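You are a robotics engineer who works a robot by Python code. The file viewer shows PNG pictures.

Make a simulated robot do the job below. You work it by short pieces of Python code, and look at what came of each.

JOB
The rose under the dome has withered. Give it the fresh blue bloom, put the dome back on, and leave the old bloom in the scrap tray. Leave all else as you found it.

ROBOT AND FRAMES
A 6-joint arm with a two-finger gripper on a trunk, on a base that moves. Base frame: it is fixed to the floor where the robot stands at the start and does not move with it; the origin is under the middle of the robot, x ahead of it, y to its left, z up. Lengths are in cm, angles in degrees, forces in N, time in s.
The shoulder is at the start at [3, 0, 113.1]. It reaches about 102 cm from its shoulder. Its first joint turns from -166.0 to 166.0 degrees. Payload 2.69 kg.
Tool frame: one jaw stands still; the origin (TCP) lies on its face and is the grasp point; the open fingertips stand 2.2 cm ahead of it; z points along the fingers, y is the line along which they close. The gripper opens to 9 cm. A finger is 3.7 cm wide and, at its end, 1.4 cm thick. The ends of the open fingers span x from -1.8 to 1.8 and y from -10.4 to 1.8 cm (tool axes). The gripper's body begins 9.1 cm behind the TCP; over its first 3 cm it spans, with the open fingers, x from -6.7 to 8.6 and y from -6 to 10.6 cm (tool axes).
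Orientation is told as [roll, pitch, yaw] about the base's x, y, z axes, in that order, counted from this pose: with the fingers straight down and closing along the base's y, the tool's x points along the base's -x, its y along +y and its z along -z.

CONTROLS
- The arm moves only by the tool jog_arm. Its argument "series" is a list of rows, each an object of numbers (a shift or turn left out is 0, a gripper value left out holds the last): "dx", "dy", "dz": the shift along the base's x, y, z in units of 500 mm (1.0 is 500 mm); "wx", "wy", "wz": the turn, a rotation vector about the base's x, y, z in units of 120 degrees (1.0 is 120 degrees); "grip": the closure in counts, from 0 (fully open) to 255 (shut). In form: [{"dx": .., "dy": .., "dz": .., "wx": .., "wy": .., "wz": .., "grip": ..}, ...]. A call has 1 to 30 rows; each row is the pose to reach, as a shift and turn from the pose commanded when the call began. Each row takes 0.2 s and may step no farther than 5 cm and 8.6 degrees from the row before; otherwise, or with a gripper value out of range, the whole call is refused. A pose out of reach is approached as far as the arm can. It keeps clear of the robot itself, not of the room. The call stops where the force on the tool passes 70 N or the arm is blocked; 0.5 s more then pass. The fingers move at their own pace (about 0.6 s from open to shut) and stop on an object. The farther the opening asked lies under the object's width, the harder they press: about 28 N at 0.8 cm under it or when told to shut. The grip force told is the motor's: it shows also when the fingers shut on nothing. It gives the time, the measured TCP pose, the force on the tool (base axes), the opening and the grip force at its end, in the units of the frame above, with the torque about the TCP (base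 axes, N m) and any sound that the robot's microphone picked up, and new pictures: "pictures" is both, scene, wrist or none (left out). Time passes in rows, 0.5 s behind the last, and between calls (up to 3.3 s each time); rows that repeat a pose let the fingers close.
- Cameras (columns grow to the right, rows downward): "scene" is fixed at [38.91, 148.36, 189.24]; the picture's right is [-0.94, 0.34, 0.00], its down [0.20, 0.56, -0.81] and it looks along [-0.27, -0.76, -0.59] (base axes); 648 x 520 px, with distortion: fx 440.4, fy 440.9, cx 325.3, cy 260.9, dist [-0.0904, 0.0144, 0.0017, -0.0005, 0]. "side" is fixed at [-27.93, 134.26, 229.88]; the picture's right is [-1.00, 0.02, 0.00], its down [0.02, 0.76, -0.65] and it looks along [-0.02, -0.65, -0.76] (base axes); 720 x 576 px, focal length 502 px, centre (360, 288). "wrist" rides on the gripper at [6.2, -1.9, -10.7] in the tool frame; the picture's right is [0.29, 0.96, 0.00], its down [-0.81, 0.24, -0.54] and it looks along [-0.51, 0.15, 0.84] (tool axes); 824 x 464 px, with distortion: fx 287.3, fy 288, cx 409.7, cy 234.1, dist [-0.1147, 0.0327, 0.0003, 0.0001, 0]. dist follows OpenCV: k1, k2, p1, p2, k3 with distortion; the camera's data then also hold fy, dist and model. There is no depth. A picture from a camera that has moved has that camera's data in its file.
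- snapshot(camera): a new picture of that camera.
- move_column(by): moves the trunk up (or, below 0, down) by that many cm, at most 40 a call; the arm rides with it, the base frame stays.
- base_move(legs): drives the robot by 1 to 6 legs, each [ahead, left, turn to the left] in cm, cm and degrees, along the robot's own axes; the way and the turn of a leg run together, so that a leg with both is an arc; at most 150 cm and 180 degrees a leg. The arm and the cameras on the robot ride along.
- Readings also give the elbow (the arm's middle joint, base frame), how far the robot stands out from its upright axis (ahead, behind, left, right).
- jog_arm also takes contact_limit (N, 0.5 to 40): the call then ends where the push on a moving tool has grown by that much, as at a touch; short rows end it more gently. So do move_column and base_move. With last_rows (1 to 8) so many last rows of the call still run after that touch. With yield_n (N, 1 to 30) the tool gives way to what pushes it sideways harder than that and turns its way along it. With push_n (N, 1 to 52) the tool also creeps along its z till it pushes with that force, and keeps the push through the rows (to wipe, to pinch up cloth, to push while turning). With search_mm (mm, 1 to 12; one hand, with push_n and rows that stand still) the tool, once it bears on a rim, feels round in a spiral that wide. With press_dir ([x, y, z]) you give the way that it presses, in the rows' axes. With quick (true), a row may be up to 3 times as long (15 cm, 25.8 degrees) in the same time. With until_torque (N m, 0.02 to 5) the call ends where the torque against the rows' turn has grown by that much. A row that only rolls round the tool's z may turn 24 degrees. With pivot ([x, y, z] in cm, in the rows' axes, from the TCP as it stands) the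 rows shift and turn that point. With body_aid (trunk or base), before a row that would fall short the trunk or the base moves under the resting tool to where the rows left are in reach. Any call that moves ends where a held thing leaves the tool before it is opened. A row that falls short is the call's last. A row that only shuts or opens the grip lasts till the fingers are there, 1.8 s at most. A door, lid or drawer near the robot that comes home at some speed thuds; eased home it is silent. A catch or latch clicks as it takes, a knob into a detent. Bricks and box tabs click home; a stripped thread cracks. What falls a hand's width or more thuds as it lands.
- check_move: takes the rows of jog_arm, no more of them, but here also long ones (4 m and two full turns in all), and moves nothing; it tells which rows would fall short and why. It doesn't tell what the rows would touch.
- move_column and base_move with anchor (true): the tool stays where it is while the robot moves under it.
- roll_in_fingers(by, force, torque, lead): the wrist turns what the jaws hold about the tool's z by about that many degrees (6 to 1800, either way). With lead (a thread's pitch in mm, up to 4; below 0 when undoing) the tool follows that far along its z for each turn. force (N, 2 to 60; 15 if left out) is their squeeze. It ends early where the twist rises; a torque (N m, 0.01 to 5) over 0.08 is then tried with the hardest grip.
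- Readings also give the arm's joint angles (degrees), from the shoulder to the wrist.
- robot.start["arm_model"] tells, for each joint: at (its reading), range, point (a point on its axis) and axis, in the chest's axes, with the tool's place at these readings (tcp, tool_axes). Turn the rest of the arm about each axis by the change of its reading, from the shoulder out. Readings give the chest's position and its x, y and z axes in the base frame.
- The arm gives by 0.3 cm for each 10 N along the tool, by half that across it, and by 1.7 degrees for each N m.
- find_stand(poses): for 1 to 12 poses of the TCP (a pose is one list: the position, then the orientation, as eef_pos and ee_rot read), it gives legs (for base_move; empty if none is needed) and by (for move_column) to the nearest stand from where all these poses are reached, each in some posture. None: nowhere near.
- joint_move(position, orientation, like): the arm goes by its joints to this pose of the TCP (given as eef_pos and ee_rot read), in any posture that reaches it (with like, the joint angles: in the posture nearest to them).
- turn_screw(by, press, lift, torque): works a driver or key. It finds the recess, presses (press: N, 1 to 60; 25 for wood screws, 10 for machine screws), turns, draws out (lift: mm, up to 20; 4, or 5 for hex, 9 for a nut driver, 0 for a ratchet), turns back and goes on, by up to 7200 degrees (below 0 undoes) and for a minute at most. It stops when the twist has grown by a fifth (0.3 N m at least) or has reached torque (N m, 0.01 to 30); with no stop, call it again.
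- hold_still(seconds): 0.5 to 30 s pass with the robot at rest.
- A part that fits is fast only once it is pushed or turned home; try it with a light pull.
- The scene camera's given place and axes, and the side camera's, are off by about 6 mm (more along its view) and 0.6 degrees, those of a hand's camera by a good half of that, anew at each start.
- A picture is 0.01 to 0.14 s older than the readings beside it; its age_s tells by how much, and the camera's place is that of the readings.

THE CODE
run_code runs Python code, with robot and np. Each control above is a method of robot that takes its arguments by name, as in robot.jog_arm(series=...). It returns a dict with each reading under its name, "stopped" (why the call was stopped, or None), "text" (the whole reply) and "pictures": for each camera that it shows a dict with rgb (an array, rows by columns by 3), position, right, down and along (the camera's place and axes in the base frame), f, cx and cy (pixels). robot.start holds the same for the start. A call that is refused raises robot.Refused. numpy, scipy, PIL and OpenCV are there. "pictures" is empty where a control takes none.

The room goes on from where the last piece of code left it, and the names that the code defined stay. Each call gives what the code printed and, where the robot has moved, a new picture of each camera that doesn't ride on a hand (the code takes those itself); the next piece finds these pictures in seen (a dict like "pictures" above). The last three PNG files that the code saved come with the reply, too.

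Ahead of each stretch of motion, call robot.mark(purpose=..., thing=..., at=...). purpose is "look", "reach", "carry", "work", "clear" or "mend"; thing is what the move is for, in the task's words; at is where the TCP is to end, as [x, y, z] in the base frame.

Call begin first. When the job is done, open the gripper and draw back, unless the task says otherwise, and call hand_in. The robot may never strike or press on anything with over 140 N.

Request:
begin()

```text
The code runs in /workdir/runs/start0.
time_s: 0.0
eef_pos: [23.27, 38.49, 107.58]
ee_rot: [-0.2, 0.1, -0.1]
ft_force: [0.5, 0.0, 0.0]
torque: [0.01, -0.01, 0.0]
opening: 9.0
grasp_force: 0.0
joint angles: [-62.3, 11.2, 0.0, 118.0, 0.0, 50.7, 62.3]
elbow: [8.41, 10.38, 152.02]
trunk travel left (down, up): [-20.0, 34.0]
robot x, y, heading: [-0.09, 0.03, 0.1]
stands out: [31.4, 27.0, 50.1, 27.0]
chest position: [0.2, 0.13, 113.06]
chest axes: [[1.0, 0.0, -0.0013], [0.0, 1.0, -0.0017], [0.0013, 0.0017, 1.0]]
at 0 s; pictures: scene, side
```

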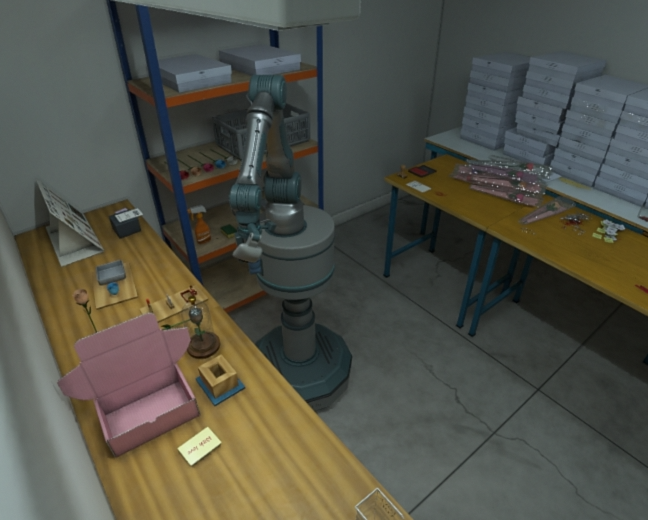

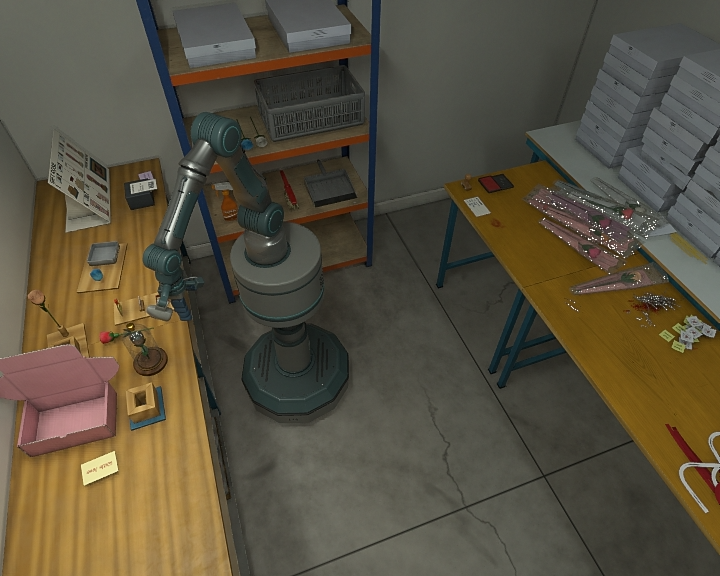

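```python
from PIL import Image
import cv2
print({k:v for k,v in robot.start.items() if k not in('pictures','text')})
P={}
for c in ['scene','side','wrist']:
    r=robot.snapshot(camera=c)
    P[c]=r['pictures'][c]
    print(c,{k:v for k,v in P[c].items() if k!='rgb'})
def crop(p,box,s,name):
    im=Image.fromarray(p['rgb'] if isinstance(p,dict) else p).crop(box)
    im=im.resize((im.width*s,im.height*s),Image.BICUBIC); im.save(name)
crop(P['scene'],(50,230,270,430),5,'a.png')
crop(P['side'],(0,220,220,450),5,'b.png')
Image.fromarray(P['wrist']['rgb']).save('c.png')
```

```text
{'stopped': None, 'time_s': 0.0, 'eef_pos': [23.27, 38.49, 107.58], 'ee_rot': [-0.2, 0.1, -0.1], 'ft_force': [0.5, 0.0, 0.0], 'torque': [0.01, -0.01, 0.0], 'opening': 9.0, 'grasp_force': 0.0, 'joint angles': [-62.3, 11.2, 0.0, 118.0, 0.0, 50.7, 62.3], 'elbow': [8.41, 10.38, 152.02], 'trunk travel left (down, up)': [-20.0, 34.0], 'robot x, y, heading': [-0.09, 0.03, 0.1], 'stands out': [31.4, 27.0, 50.1, 27.0], 'chest position': [0.2, 0.13, 113.06], 'chest axes': [[1.0, 0.0, -0.0013], [0.0, 1.0, -0.0017], [0.0013, 0.0017, 1.0]], 'arm_model': {'at': [-62.33, 11.23, 0.0, 118.03, 0.0, 50.71, 62.33], 'range': [[-164.0, 164.0], [-84.0, 118.0], [0.0, 0.0], [2.0, 147.0], [-164.0, 164.0], [-115.0, 115.0], [-172.0, 172.0]], 'point': [[2.88, -0.16, -17.24], [2.86, -0.19, 0.07], [3.94, 1.89, 12.01], [8.27, 10.18, 39.11], [13.75, 20.61, 34.61], [22.92, 38.1, 18.54], [22.93, 38.12, 11.54]], 'axis': [[0.0013, 0.0017, -1.0], [-0.8856, 0.4644, -0.0004], [0.0, 0.0, 0.0], [-0.8856, 0.4644, -0.0004], [0.3604, 0.6868, -0.6312], [-0.8856, 0.4644, -0.0004], [0.0015, 0.0021, -1.0]], 'slides': [False, False, False, False, False, False, False], 'tcp': [22.96, 38.15, -5.26], 'tool_axes': [[-1.0, -0.0001, -0.0015], [-0.0001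, 1.0, 0.0021], [0.0015, 0.0021, -1.0]]}}
scene {'position': array([ 38.91, 148.36, 189.24]), 'right': array([-0.9411,  0.3382,  0.    ]), 'down': array([ 0.2005,  0.558 , -0.8053]), 'along': array([-0.2723, -0.7578, -0.5929]), 'f': 440.4, 'cx': 325.3, 'cy': 260.9, 'fy': 440.9, 'dist': array([-0.0904,  0.0144,  0.0017, -0.0005,  0.    ]), 'model': 'radial', 'age_s': 0.102}
side {'position': array([-27.93, 134.26, 229.88]), 'right': array([-0.9997,  0.0237,  0.    ]), 'down': array([ 0.0179,  0.7561, -0.6542]), 'along': array([-0.0155, -0.654 , -0.7563]), 'f': 502.5, 'cx': 360.0, 'cy': 288.0, 'age_s': 0.11}
wrist {'position': array([ 17.  ,  36.66, 118.22]), 'right': array([-2.887e-01,  9.575e-01,  3.000e-04]), 'down': array([0.8087, 0.2437, 0.5353]), 'along': array([ 0.5125,  0.1547, -0.8447]), 'f': 287.3, 'cx': 409.7, 'cy': 234.1, 'fy': 288.0, 'dist': array([-1.147e-01,  3.270e-02,  3.000e-04,  1.000e-04,  0.000e+00]), 'model': 'radial', 'age_s': 0.034}
at 0 s; pictures: a.png, b.png, c.png
```

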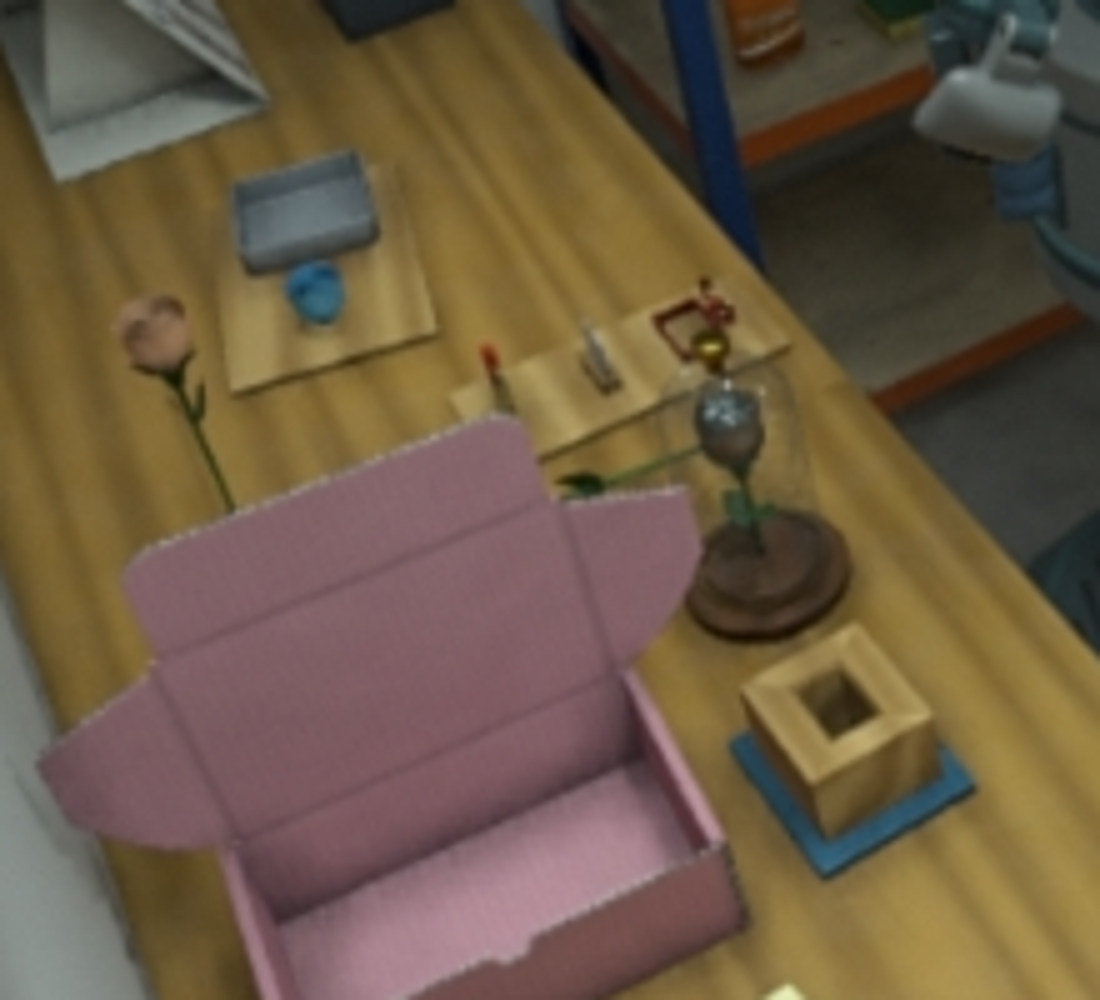

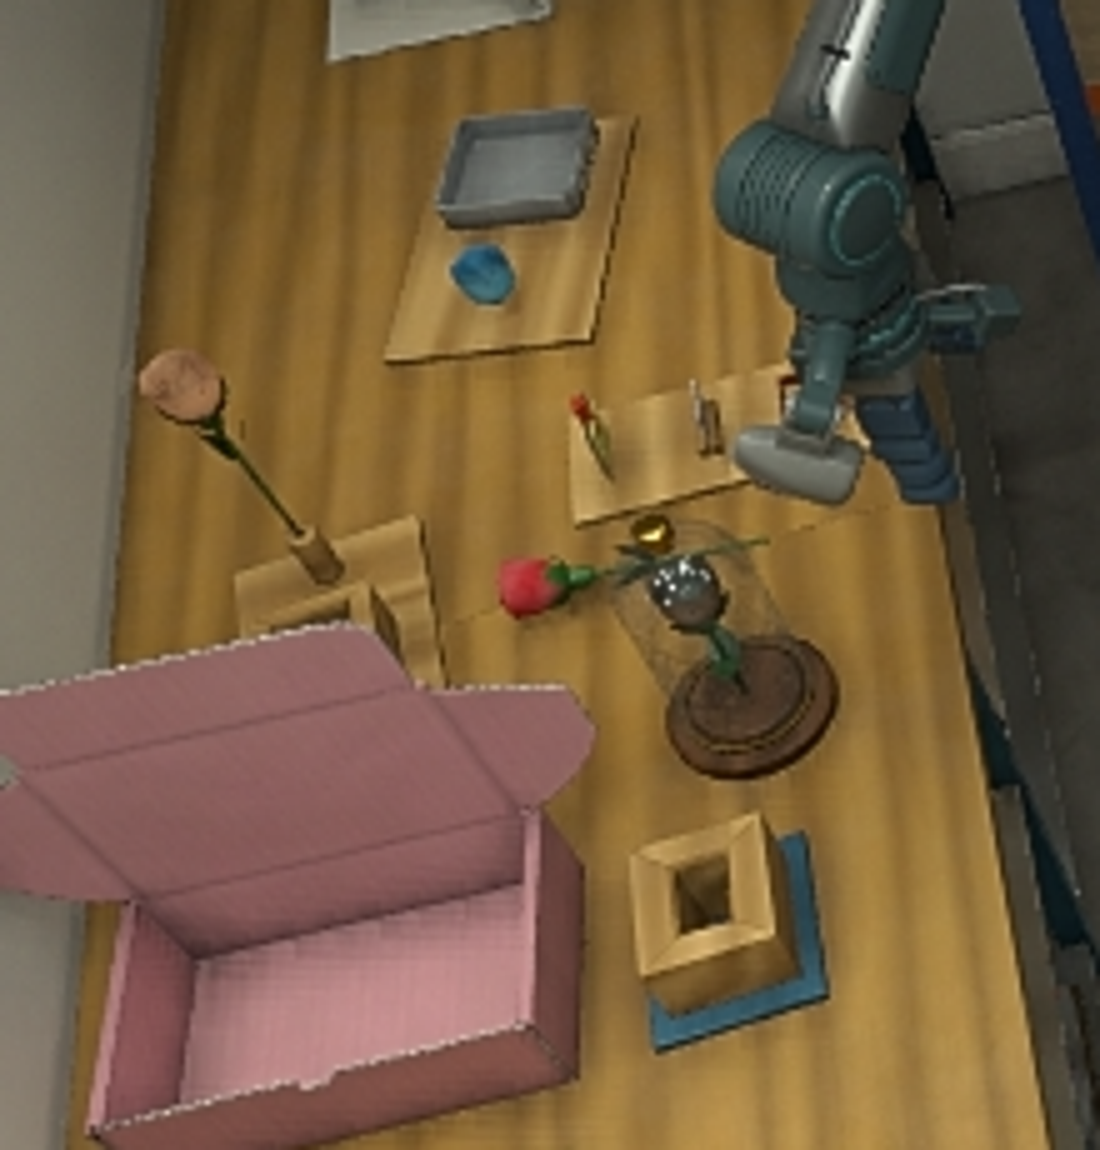

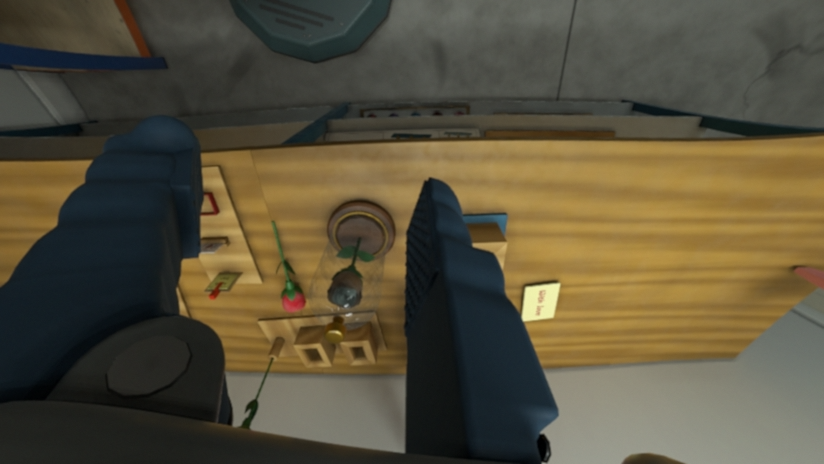

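```python
def KD(p):
    K=np.array([[p['f'],0,p['cx']],[0,p.get('fy',p['f']),p['cy']],[0,0,1.]])
    return K,np.array(p.get('dist',np.zeros(5)),float)
def RM(p): return np.array([p['right'],p['down'],p['along']],float)
def ray(p,u,v):
    K,D=KD(p)
    n=cv2.undistortPointsIter(np.array([[[u,v]]],float),K,D,None,None,(3,100,1e-9))[0,0]
    d=RM(p).T@np.array([n[0],n[1],1.]); return np.array(p['position'],float),d/np.linalg.norm(d)
def proj(p,X):
    K,D=KD(p); X=np.atleast_2d(np.array(X,float))
    c=(X-p['position'])@RM(p).T
    return cv2.projectPoints(c,np.zeros(3),np.zeros(3),K,D)[0][:,0]
def tri(*obs):
    A=np.zeros((3,3));b=np.zeros(3)
    for p,u,v in obs:
        o,d=ray(p,u,v);M=np.eye(3)-np.outer(d,d);A+=M;b+=M@o
    X=np.linalg.solve(A,b)
    return X.round(2),[ (proj(p,X)[0]-[u,v]).round(1) for p,u,v in obs]
def onz(p,u,v,z):
    o,d=ray(p,u,v);return (o+d*(z-o[2])/d[2]).round(2)
def zoom(p,box,s,name,grid=10,pts=None,gam=1.0):
    a=p['rgb'] if isinstance(p,dict) else p
    x0,y0,x1,y1=box
    a=a[y0:y1,x0:x1]
    if gam!=1: a=(255*(a/255.)**gam).astype(np.uint8)
    a=cv2.resize(np.ascontiguousarray(a),None,fx=s,fy=s,interpolation=cv2.INTER_CUBIC)
    if grid:
        for x in range((x0//grid+1)*grid,x1,grid):
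            X=int((x-x0+.5)*s);cv2.line(a,(X,0),(X,8),(255,255,255),1);cv2.putText(a,str(x),(X-12,20),0,0.38,(255,255,255),1)
        for y in range((y0//grid+1)*grid,y1,grid):
            Y=int((y-y0+.5)*s);cv2.line(a,(0,Y),(8,Y),(255,255,255),1);cv2.putText(a,str(y),(10,Y+4),0,0.38,(255,255,255),1)
    if pts is not None:
        for u,v in pts: cv2.circle(a,(int((u-x0+.5)*s),int((v-y0+.5)*s)),2,(255,0,255),-1)
    Image.fromarray(a).save(name)
def avg(c,n=8):
    ps=[robot.snapshot(camera=c)['pictures'][c] for i in range(n)]
    p=dict(ps[-1]);p['rgb']=np.mean([q['rgb'] for q in ps],0).round().astype(np.uint8);return p
for c in P: P[c]=avg(c)
zoom(P['scene'],(165,280,235,365),12,'a.png',gam=.8)
zoom(P['side'],(105,310,180,385),13,'b.png',gam=.8)
zoom(P['wrist'],(280,190,410,360),6,'c.png',gam=.8)
```

```text
at 0 s; pictures: a.png, b.png, c.png
```

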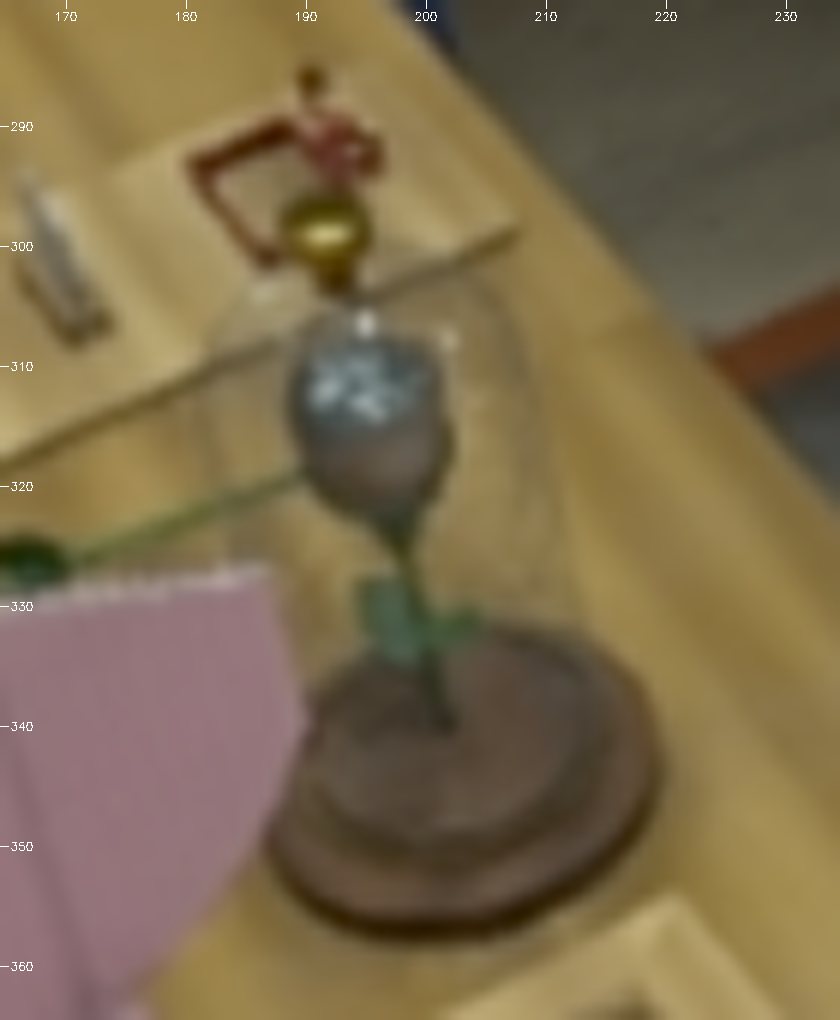

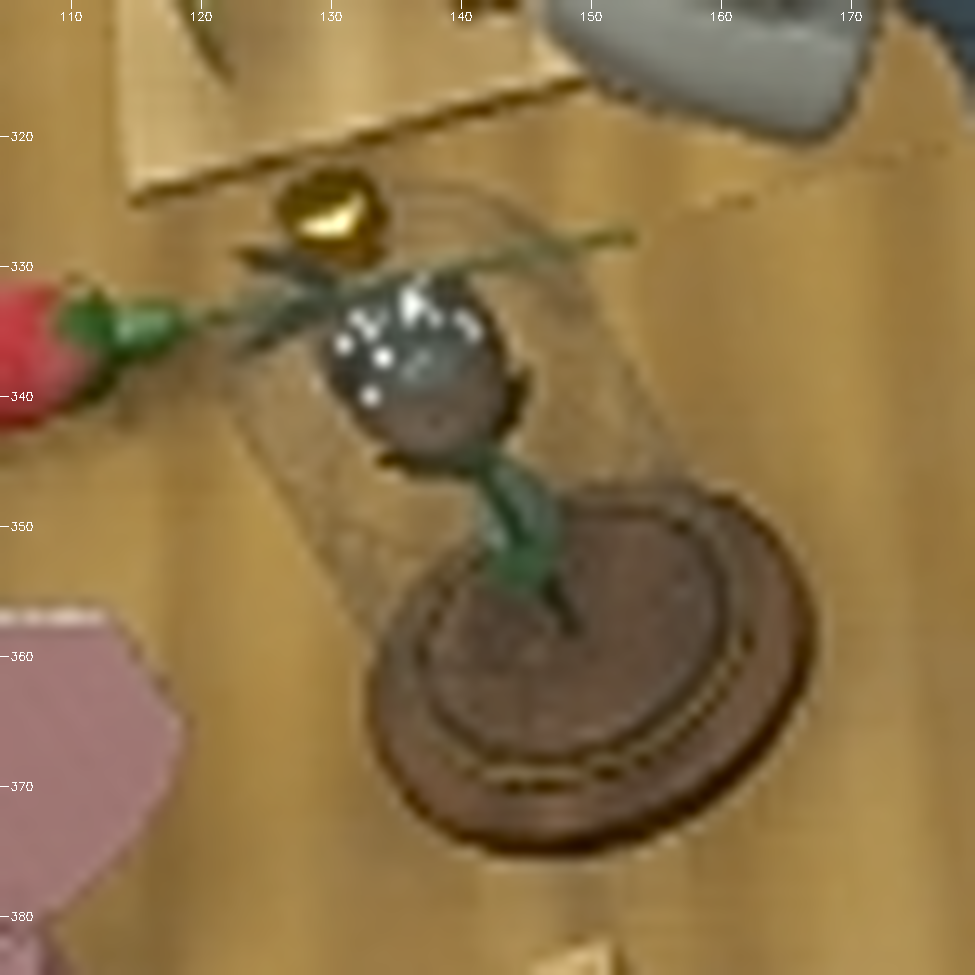

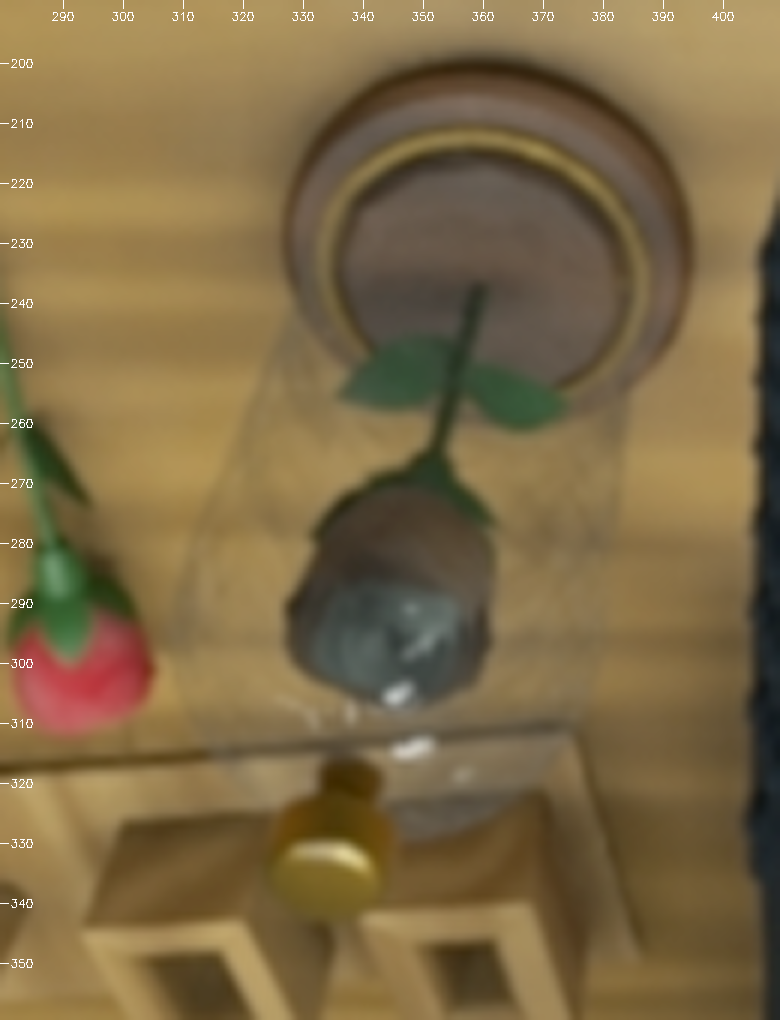

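```python
S,D_,W=P['scene'],P['side'],P['wrist']
print('stemfoot',tri((S,201.6,340),(D_,148.5,358),(W,359.3,237)))
print('knob',tri((S,191.6,298.7),(D_,130,326),(W,335,332)))
print('bloom',tri((S,195.3,315),(D_,136.7,338),(W,345,288.5)))
print('stemfoot S W',tri((S,201.6,340),(W,359.3,237)))
print('stemfoot S D',tri((S,201.6,340),(D_,148.5,358)))
zoom(P['scene'],(85,250,145,315),15,'a.png',gam=.8)
zoom(P['side'],(70,235,135,300),15,'b.png',gam=.8)
zoom(P['wrist'],(150,130,600,400),2,'c.png',grid=50,gam=.8)
```

```text
stemfoot (array([43.66, 36.  , 79.64]), [array([-0.9, -1.2]), array([1.4, 1.9]), array([-1.3,  1.8])])
knob (array([43.71, 36.  , 98.33]), [array([-1.1, -1.3]), array([1.5, 2.3]), array([-2.5,  2.3])])
bloom (array([43.84, 35.9 , 91.39]), [array([-1.3, -1.6]), array([1.7, 2.4]), array([-1.7,  1.8])])
stemfoot S W (array([43.52, 36.15, 79.19]), [array([-0.1, -0.1]), array([ 0.2, -0.2])])
stemfoot S D (array([43.8 , 35.94, 79.74]), [array([-1.3, -1.4]), array([1. , 1.6])])
at 0 s; pictures: a.png, b.png, c.png
```

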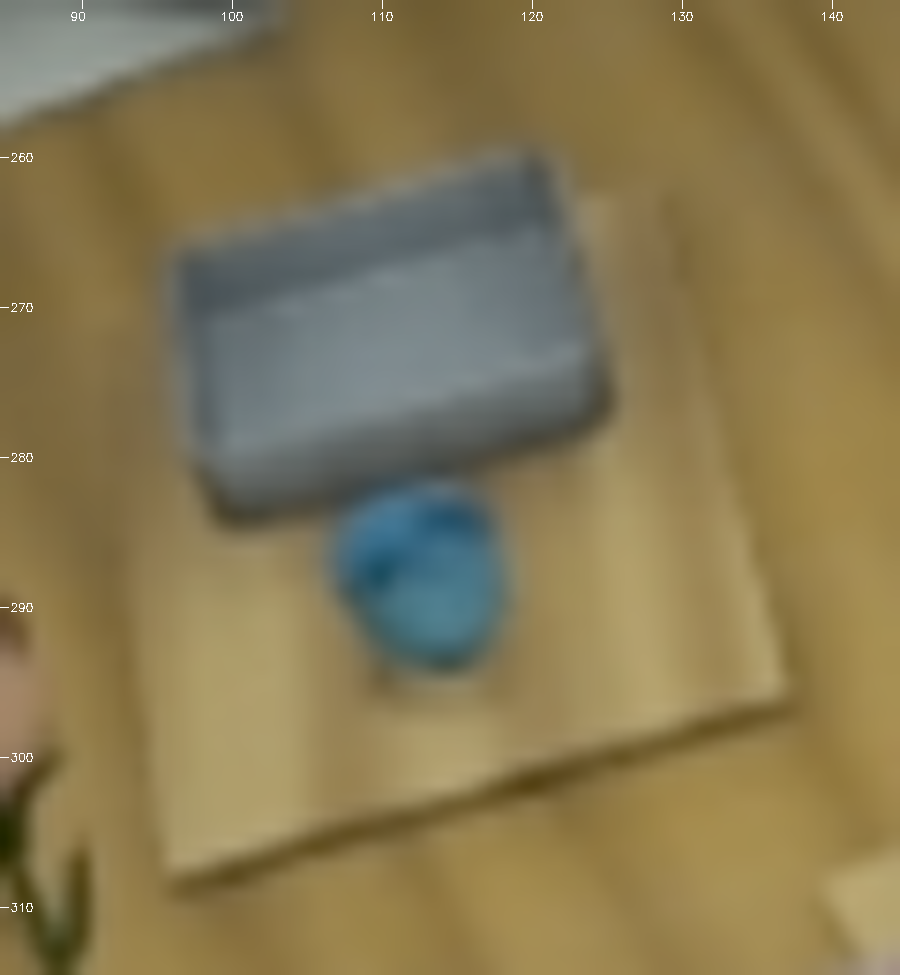

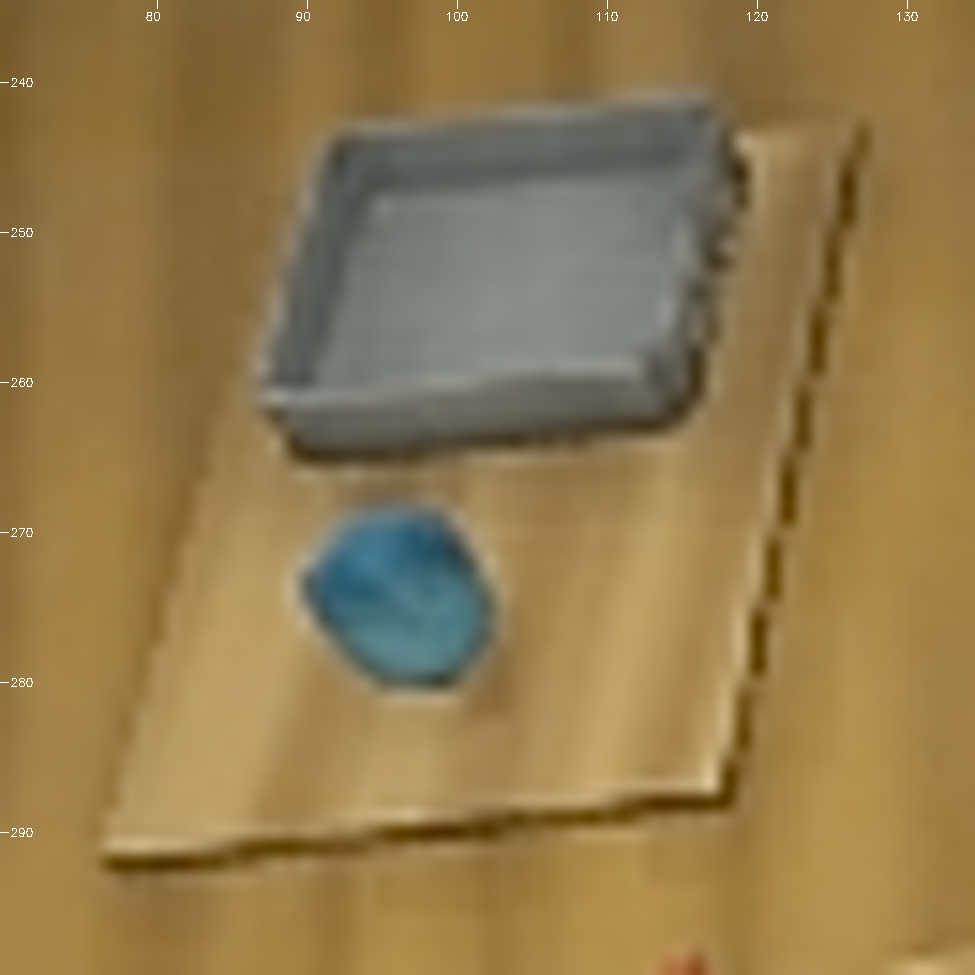

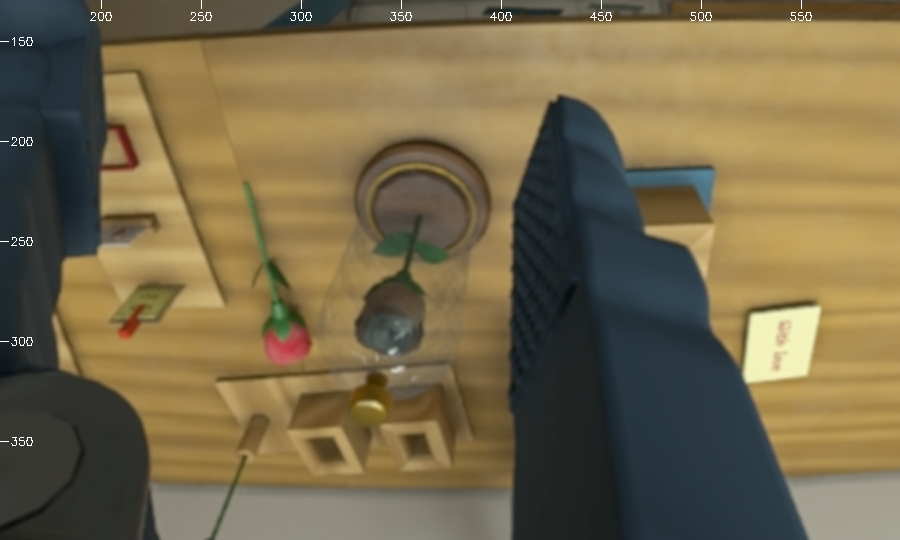

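```python
zoom(P['scene'],(165,345,255,475),8,'a.png',gam=.9)
zoom(P['side'],(70,370,180,495),8,'b.png',gam=.9)
zoom(P['wrist'],(450,195,580,335),7,'c.png',gam=.9)
```

```text
at 0 s; pictures: a.png, b.png, c.png
```

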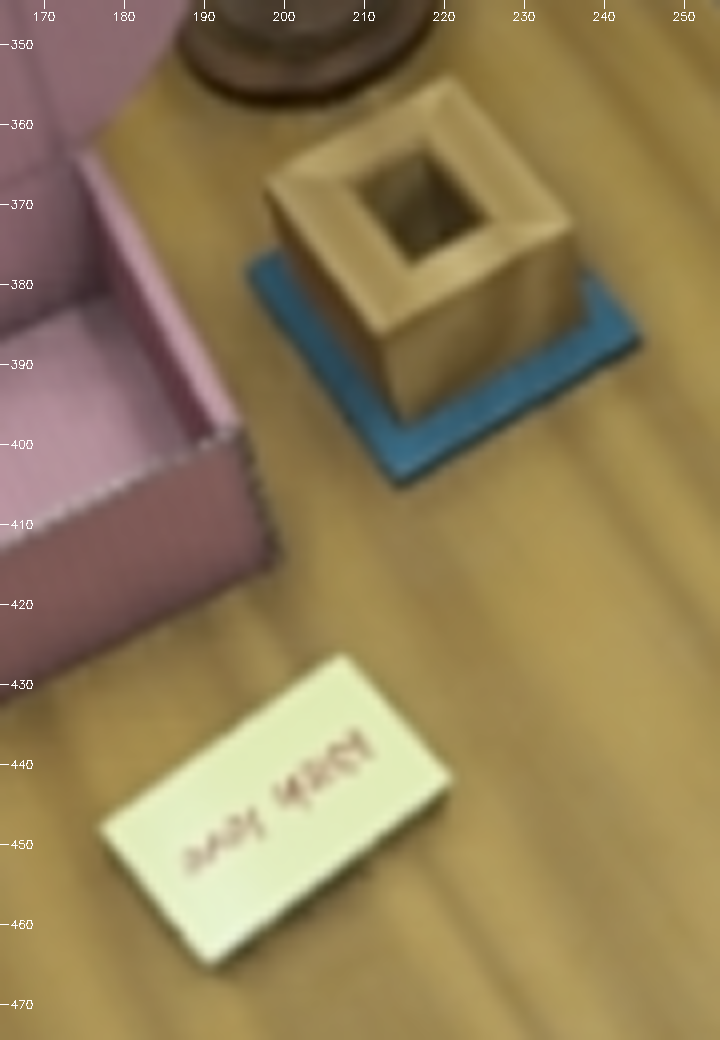

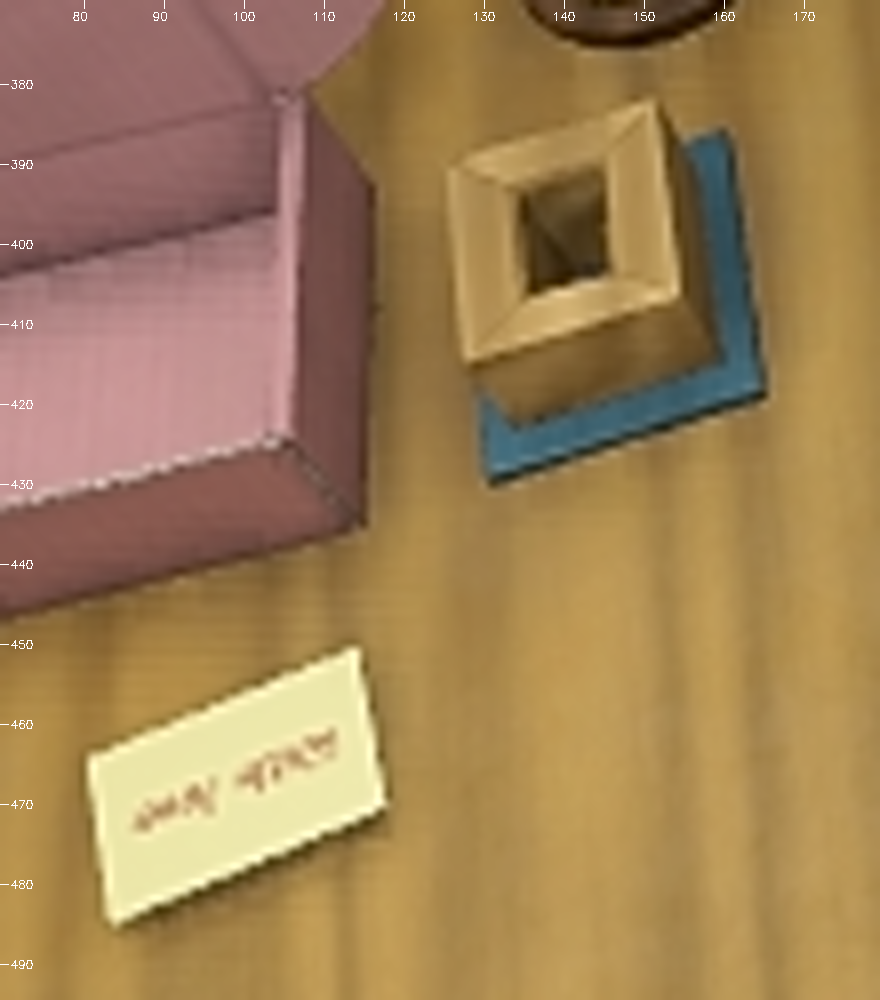

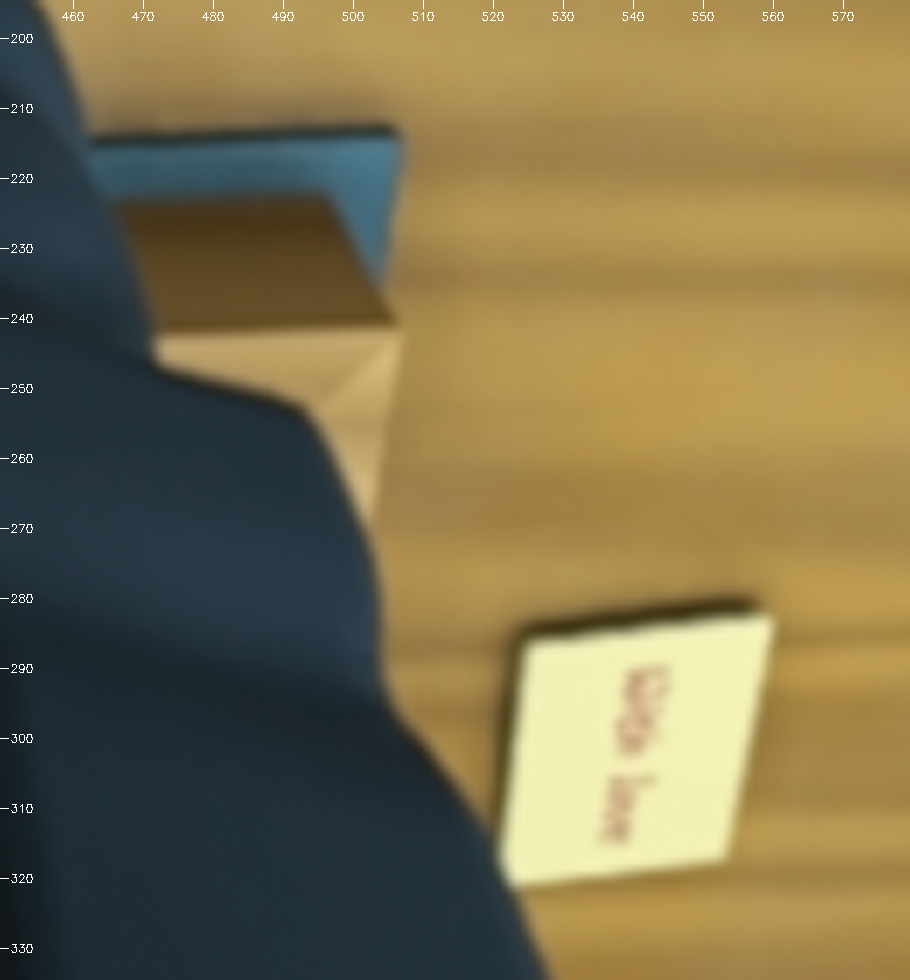

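```python
zoom(P['scene'],(130,275,220,340),11,'a.png',gam=.9)
zoom(P['side'],(35,285,180,370),7,'b.png',gam=.9)
zoom(P['wrist'],(170,150,320,370),5,'c.png',gam=.9)
```

```text
at 0 s; pictures: a.png, b.png, c.png
```

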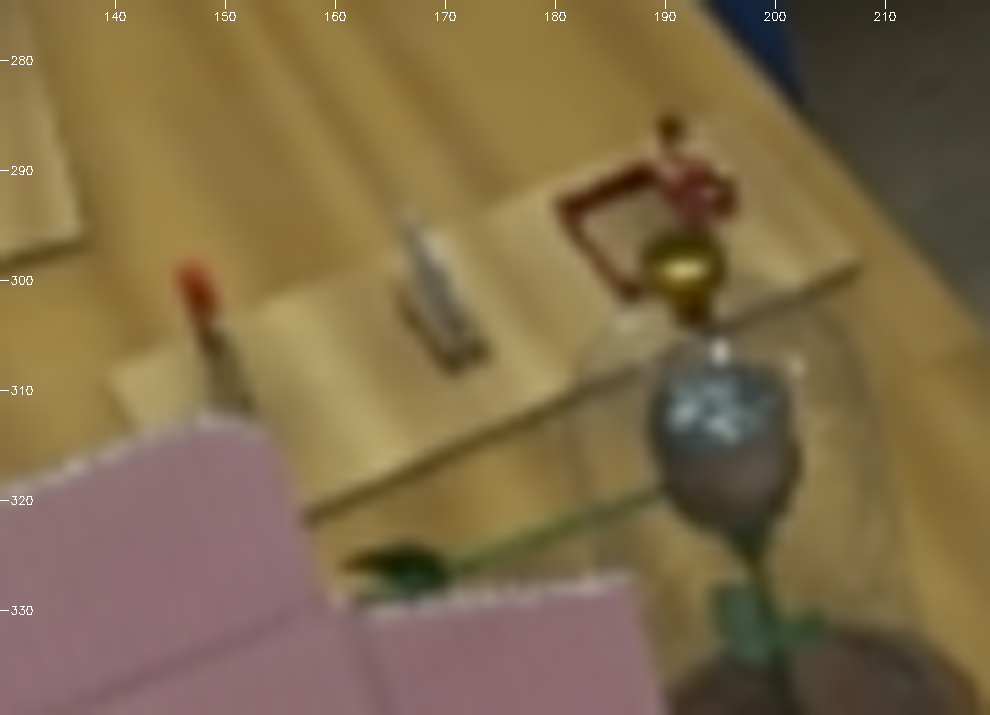

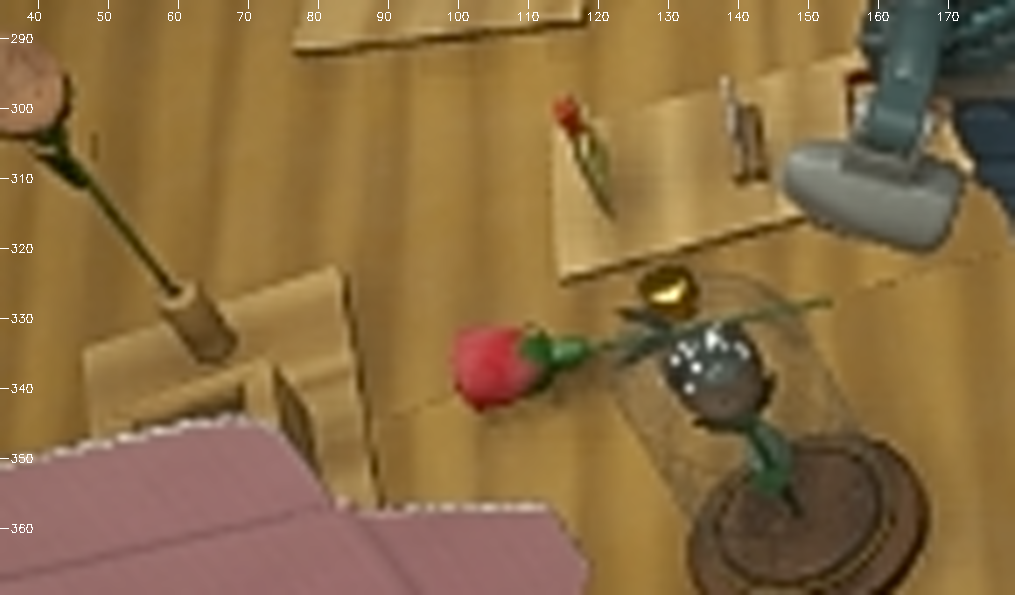

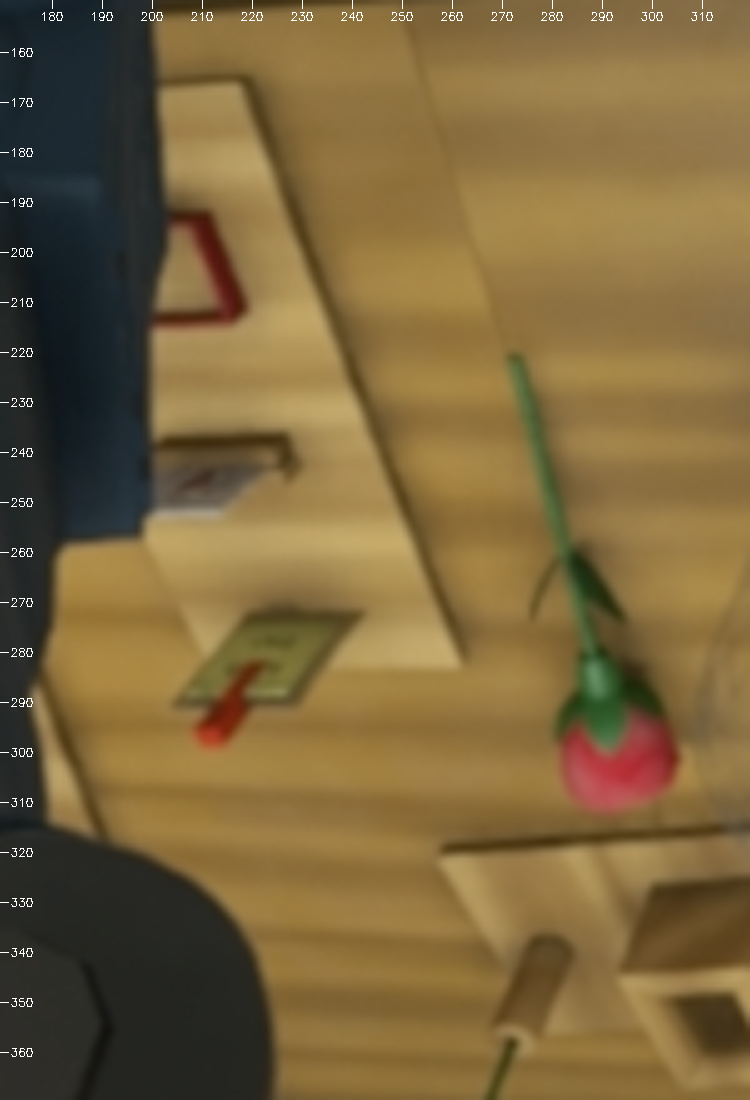

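```python
from scipy.optimize import least_squares
from scipy.spatial.transform import Rotation as Ro
def corr(p,x):
    # x: rotvec(cam axes, deg), shift (cam axes, cm)
    R=RM(p);q=dict(p)
    U,_,Vt=np.linalg.svd(R);R=U@Vt
    R2=Ro.from_rotvec(np.radians(x[:3])).as_matrix()@R
    q['right'],q['down'],q['along']=R2; q['position']=np.array(p['position'])+R.T@x[3:6];return q
CAM={'S':(S,0),'D':(D_,1),'W':(W,2)}
OBS={
'stemfoot':{'S':(201.6,340),'D':(148.5,358),'W':(359.3,237)},
'knob':{'S':(191.6,298.7),'D':(130,326),'W':(335,332)},
'card1':{'S':(207.3,426),'D':(114.3,450.3),'W':(524.7,286)},
'card2':{'S':(221.3,441.7),'D':(118,470.2),'W':(560.3,282.5)},
'card3':{'S':(190.5,465.3),'D':(83.5,485.3),'W':(553.5,317.3)},
'card4':{'S':(176.7,448),'D':(80.3,464.2),'W':(521,321.5)},
'blk1':{'S':(236.2,372.5),'D':(154.6,406.5),'W':(507,241.5)},
'blk2':{'S':(220.7,353.7),'D':(151.5,381.8)},
'blk3':{'S':(197.5,367),'D':(125.3,390.7)},
'blk4':{'S':(212.3,386.2),'D':(127.8,414.7)},
'blue1':{'S':(244.8,386),'D':(165.2,418),'W':(507,214)},
'brd1':{'S':(207.5,298),'W':(218.5,165.7)},
'brd2':{'D':(114.7,324.2),'W':(262,283)},
'peg':{'S':(147.3,299.7),'D':(115.3,299.7),'W':(211.7,297)},
'stemend':{'D':(153.3,327.7),'W':(272.5,220.5)},
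'rack1':{'D':(82.7,322.7),'W':(258,320.7)},
'tb1':{'S':(137,295.7),'D':(117.7,287.2)},
'tb2':{'S':(95.8,307.7),'D':(76.3,291.3)},
'tray1':{'S':(120.3,259),'D':(117.5,241)},
'tray2':{'S':(95.3,266),'D':(91.3,243.2)},
'tray3':{'S':(97.7,279.7),'D':(86.5,261.2)},
'tray4':{'S':(124,272.3),'D':(113.3,258.7)},
'bluebloom':{'S':(112.7,287.7),'D':(96.5,274.3)},
}
def BA(show=True):
    global XC,PT
    names=list(OBS)
    X0=[tri(*[(CAM[c][0],*uv) for c,uv in OBS[n].items()])[0] for n in names]
    sig=np.array([.4,.4,.4,.4,.4,.6]*2+[.25,.25,.25,.25,.25,.35])
    def f(x):
        cs={c:corr(p,x[6*i:6*i+6]) for c,(p,i) in CAM.items()}
        r=[x[:18]/sig]
        for k,n in enumerate(names):
            for c,uv in OBS[n].items(): r.append((proj(cs[c],x[18+3*k:21+3*k])[0]-uv)/.5)
        return np.concatenate(r)
    s=least_squares(f,np.r_[np.zeros(18),np.ravel(X0)],loss='soft_l1',f_scale=2)
    XC=s.x[:18].reshape(3,6);PT={n:s.x[18+3*k:21+3*k] for k,n in enumerate(names)}
    if show:
        print(XC.round(2))
        for n in names: print(n,PT[n].round(2),{c:(proj(corr(CAM[c][0],XC[CAM[c][1]]),PT[n])[0]-uv).round(1).tolist() for c,uv in OBS[n].items()})
BA()
Sc,Dc,Wc=corr(S,XC[0]),corr(D_,XC[1]),corr(W,XC[2])
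def ortho(p,z,name,xr=(20,100),yr=(-40,90),s=8):
    xs=np.arange(xr[1],xr[0],-1/s);ys=np.arange(yr[1],yr[0],-1/s)
    Y,X=np.meshgrid(ys,xs)
    uv=proj(p,np.c_[X.ravel(),Y.ravel(),np.full(X.size,z)]).reshape(*X.shape,2).astype(np.float32)
    a=cv2.remap(p['rgb'],uv[...,0],uv[...,1],cv2.INTER_CUBIC)
    st=10 if s<15 else 2
    for x in range(xr[0],xr[1],st):
        r=int((xr[1]-x)*s);cv2.line(a,(0,r),(10,r),(255,255,255),1);cv2.putText(a,str(x),(12,r),0,.4,(255,255,255))
    for y in range(yr[0],yr[1],st):
        c=int((yr[1]-y)*s);cv2.line(a,(c,0),(c,10),(255,255,255),1);cv2.putText(a,str(y),(c-8,22),0,.4,(255,255,255))
    if name: Image.fromarray(a).save(name)
    return a
zt=PT['tb1'][2]-.5
ortho(Sc,zt,'a.png');ortho(Dc,zt,'b.png');ortho(Wc,zt,'c.png');
```

```text
[[ 0.03 -0.   -0.27 -0.02 -0.04 -0.02]
 [ 0.32 -0.17  0.06  0.03  0.06  0.03]
 [-0.07 -0.    0.11 -0.01  0.01 -0.01]]
stemfoot [43.58 36.12 79.17] {'S': [0.1, 0.4], 'D': [0.2, -0.3], 'W': [-0.0, 0.2]}
knob [43.54 36.21 98.09] {'S': [-0.1, 0.1], 'D': [0.2, 0.1], 'W': [-0.0, 0.1]}
card1 [46.64 68.95 77.42] {'S': [0.1, 0.1], 'D': [0.2, -0.0], 'W': [-0.1, 0.2]}
card2 [43.69 75.32 77.58] {'S': [-0.1, 0.0], 'D': [-0.0, -0.0], 'W': [0.0, -0.1]}
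card3 [52.71 79.62 77.6 ] {'S': [0.1, -0.0], 'D': [-0.3, -0.1], 'W': [0.0, -0.1]}
card4 [55.74 73.24 77.63] {'S': [0.1, -0.1], 'D': [-0.1, 0.1], 'W': [-0.0, -0.1]}
blk1 [35.22 57.25 83.21] {'S': [-0.2, -0.1], 'D': [0.0, 0.1], 'W': [0.0, -0.0]}
blk2 [38.4  48.23 83.28] {'S': [0.1, 0.1], 'D': [-0.0, -0.1]}
blk3 [46.11 51.37 83.38] {'S': [0.1, 0.1], 'D': [-0.1, -0.2]}
blk4 [42.92 59.97 83.25] {'S': [-0.2, -0.2], 'D': [0.1, 0.2]}
blue1 [33.46 58.28 77.18] {'S': [-0.0, -0.1], 'D': [-0.2, 0.0], 'W': [0.0, -0.1]}
brd1 [38.55 12.25 77.1 ] {'S': [0.2, 0.2], 'W': [-0.1, 0.1]}
brd2 [60.85 19.77 77.43] {'D': [-0.1, -0.1], 'W': [0.1, -0.0]}
peg [59.87 13.7  84.24] {'S': [-0.3, -0.7], 'D': [0.0, 0.3], 'W': [0.1, -0.1]}
stemend [46.52 20.96 76.37] {'D': [-0.1, -0.1], 'W': [0.0, -0.1]}
rack1 [73.2  18.69 77.08] {'D': [0.1, 0.2], 'W': [-0.1, 0.1]}
tb1 [65.    1.38 77.33] {'S': [-0.0, -0.0], 'D': [0.0, 0.0]}
tb2 [80.51  3.46 77.57] {'S': [-0.2, -0.2], 'D': [0.1, 0.2]}
tray1 [ 70.83 -22.2   80.38] {'S': [0.3, 0.3], 'D': [-0.2, -0.3]}
tray2 [ 81.11 -20.57  80.66] {'S': [-0.1, -0.1], 'D': [0.0, 0.1]}
tray3 [79.43 -9.72 81.02] {'S': [-0.1, -0.1], 'D': [0.1, 0.1]}
tray4 [ 69.1  -11.09  80.92] {'S': [0.1, 0.1], 'D': [-0.1, -0.1]}
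bluebloom [73.51 -2.94 80.45] {'S': [-0.0, -0.0], 'D': [0.0, 0.0]}
at 0 s; pictures: a.png, b.png, c.png
```

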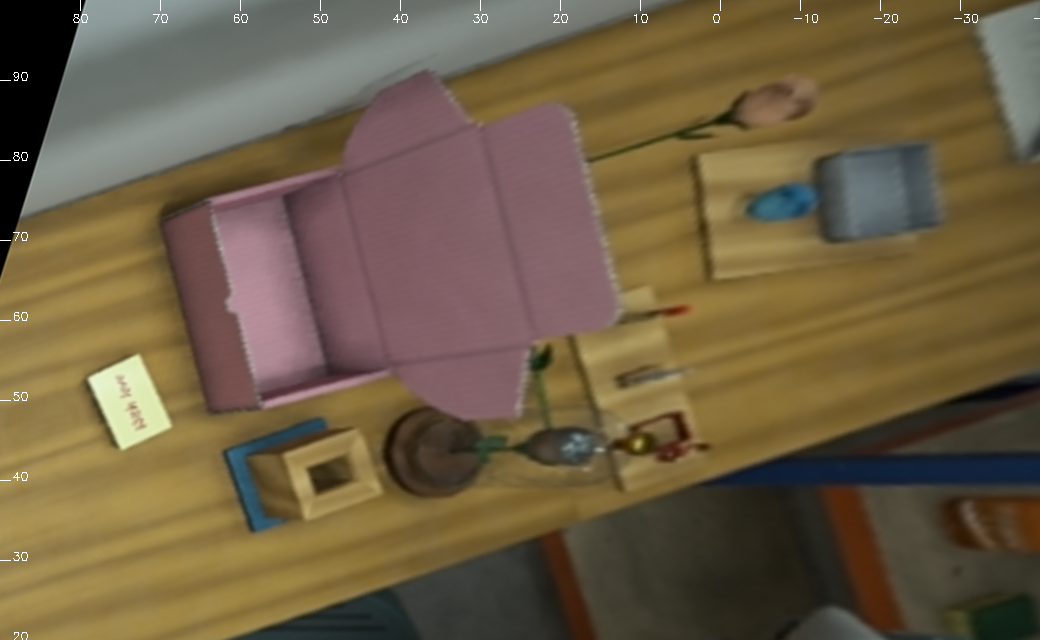

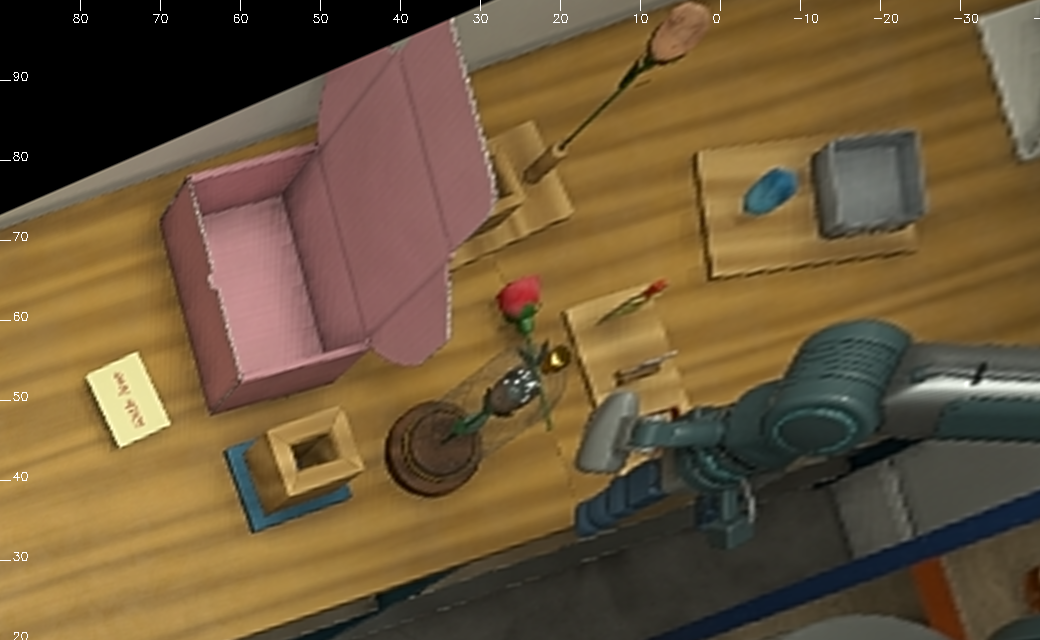

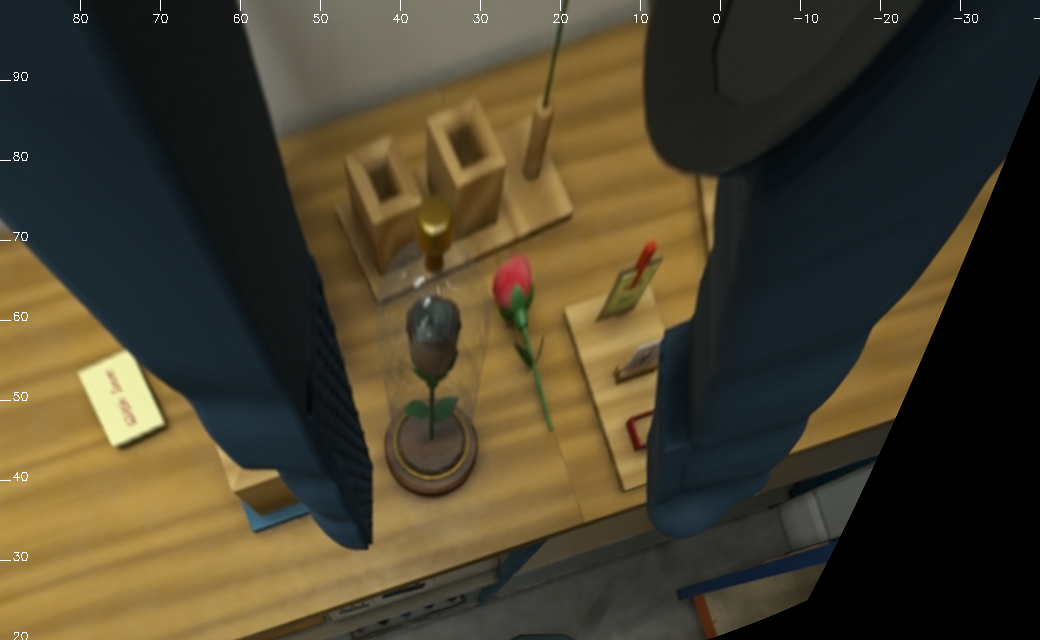

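```python
zoom(P['scene'],(50,300,210,465),6,'a.png',gam=.9)
zoom(P['side'],(0,330,130,465),7,'b.png',gam=.9)
```

```text
at 0 s; pictures: a.png, b.png
```

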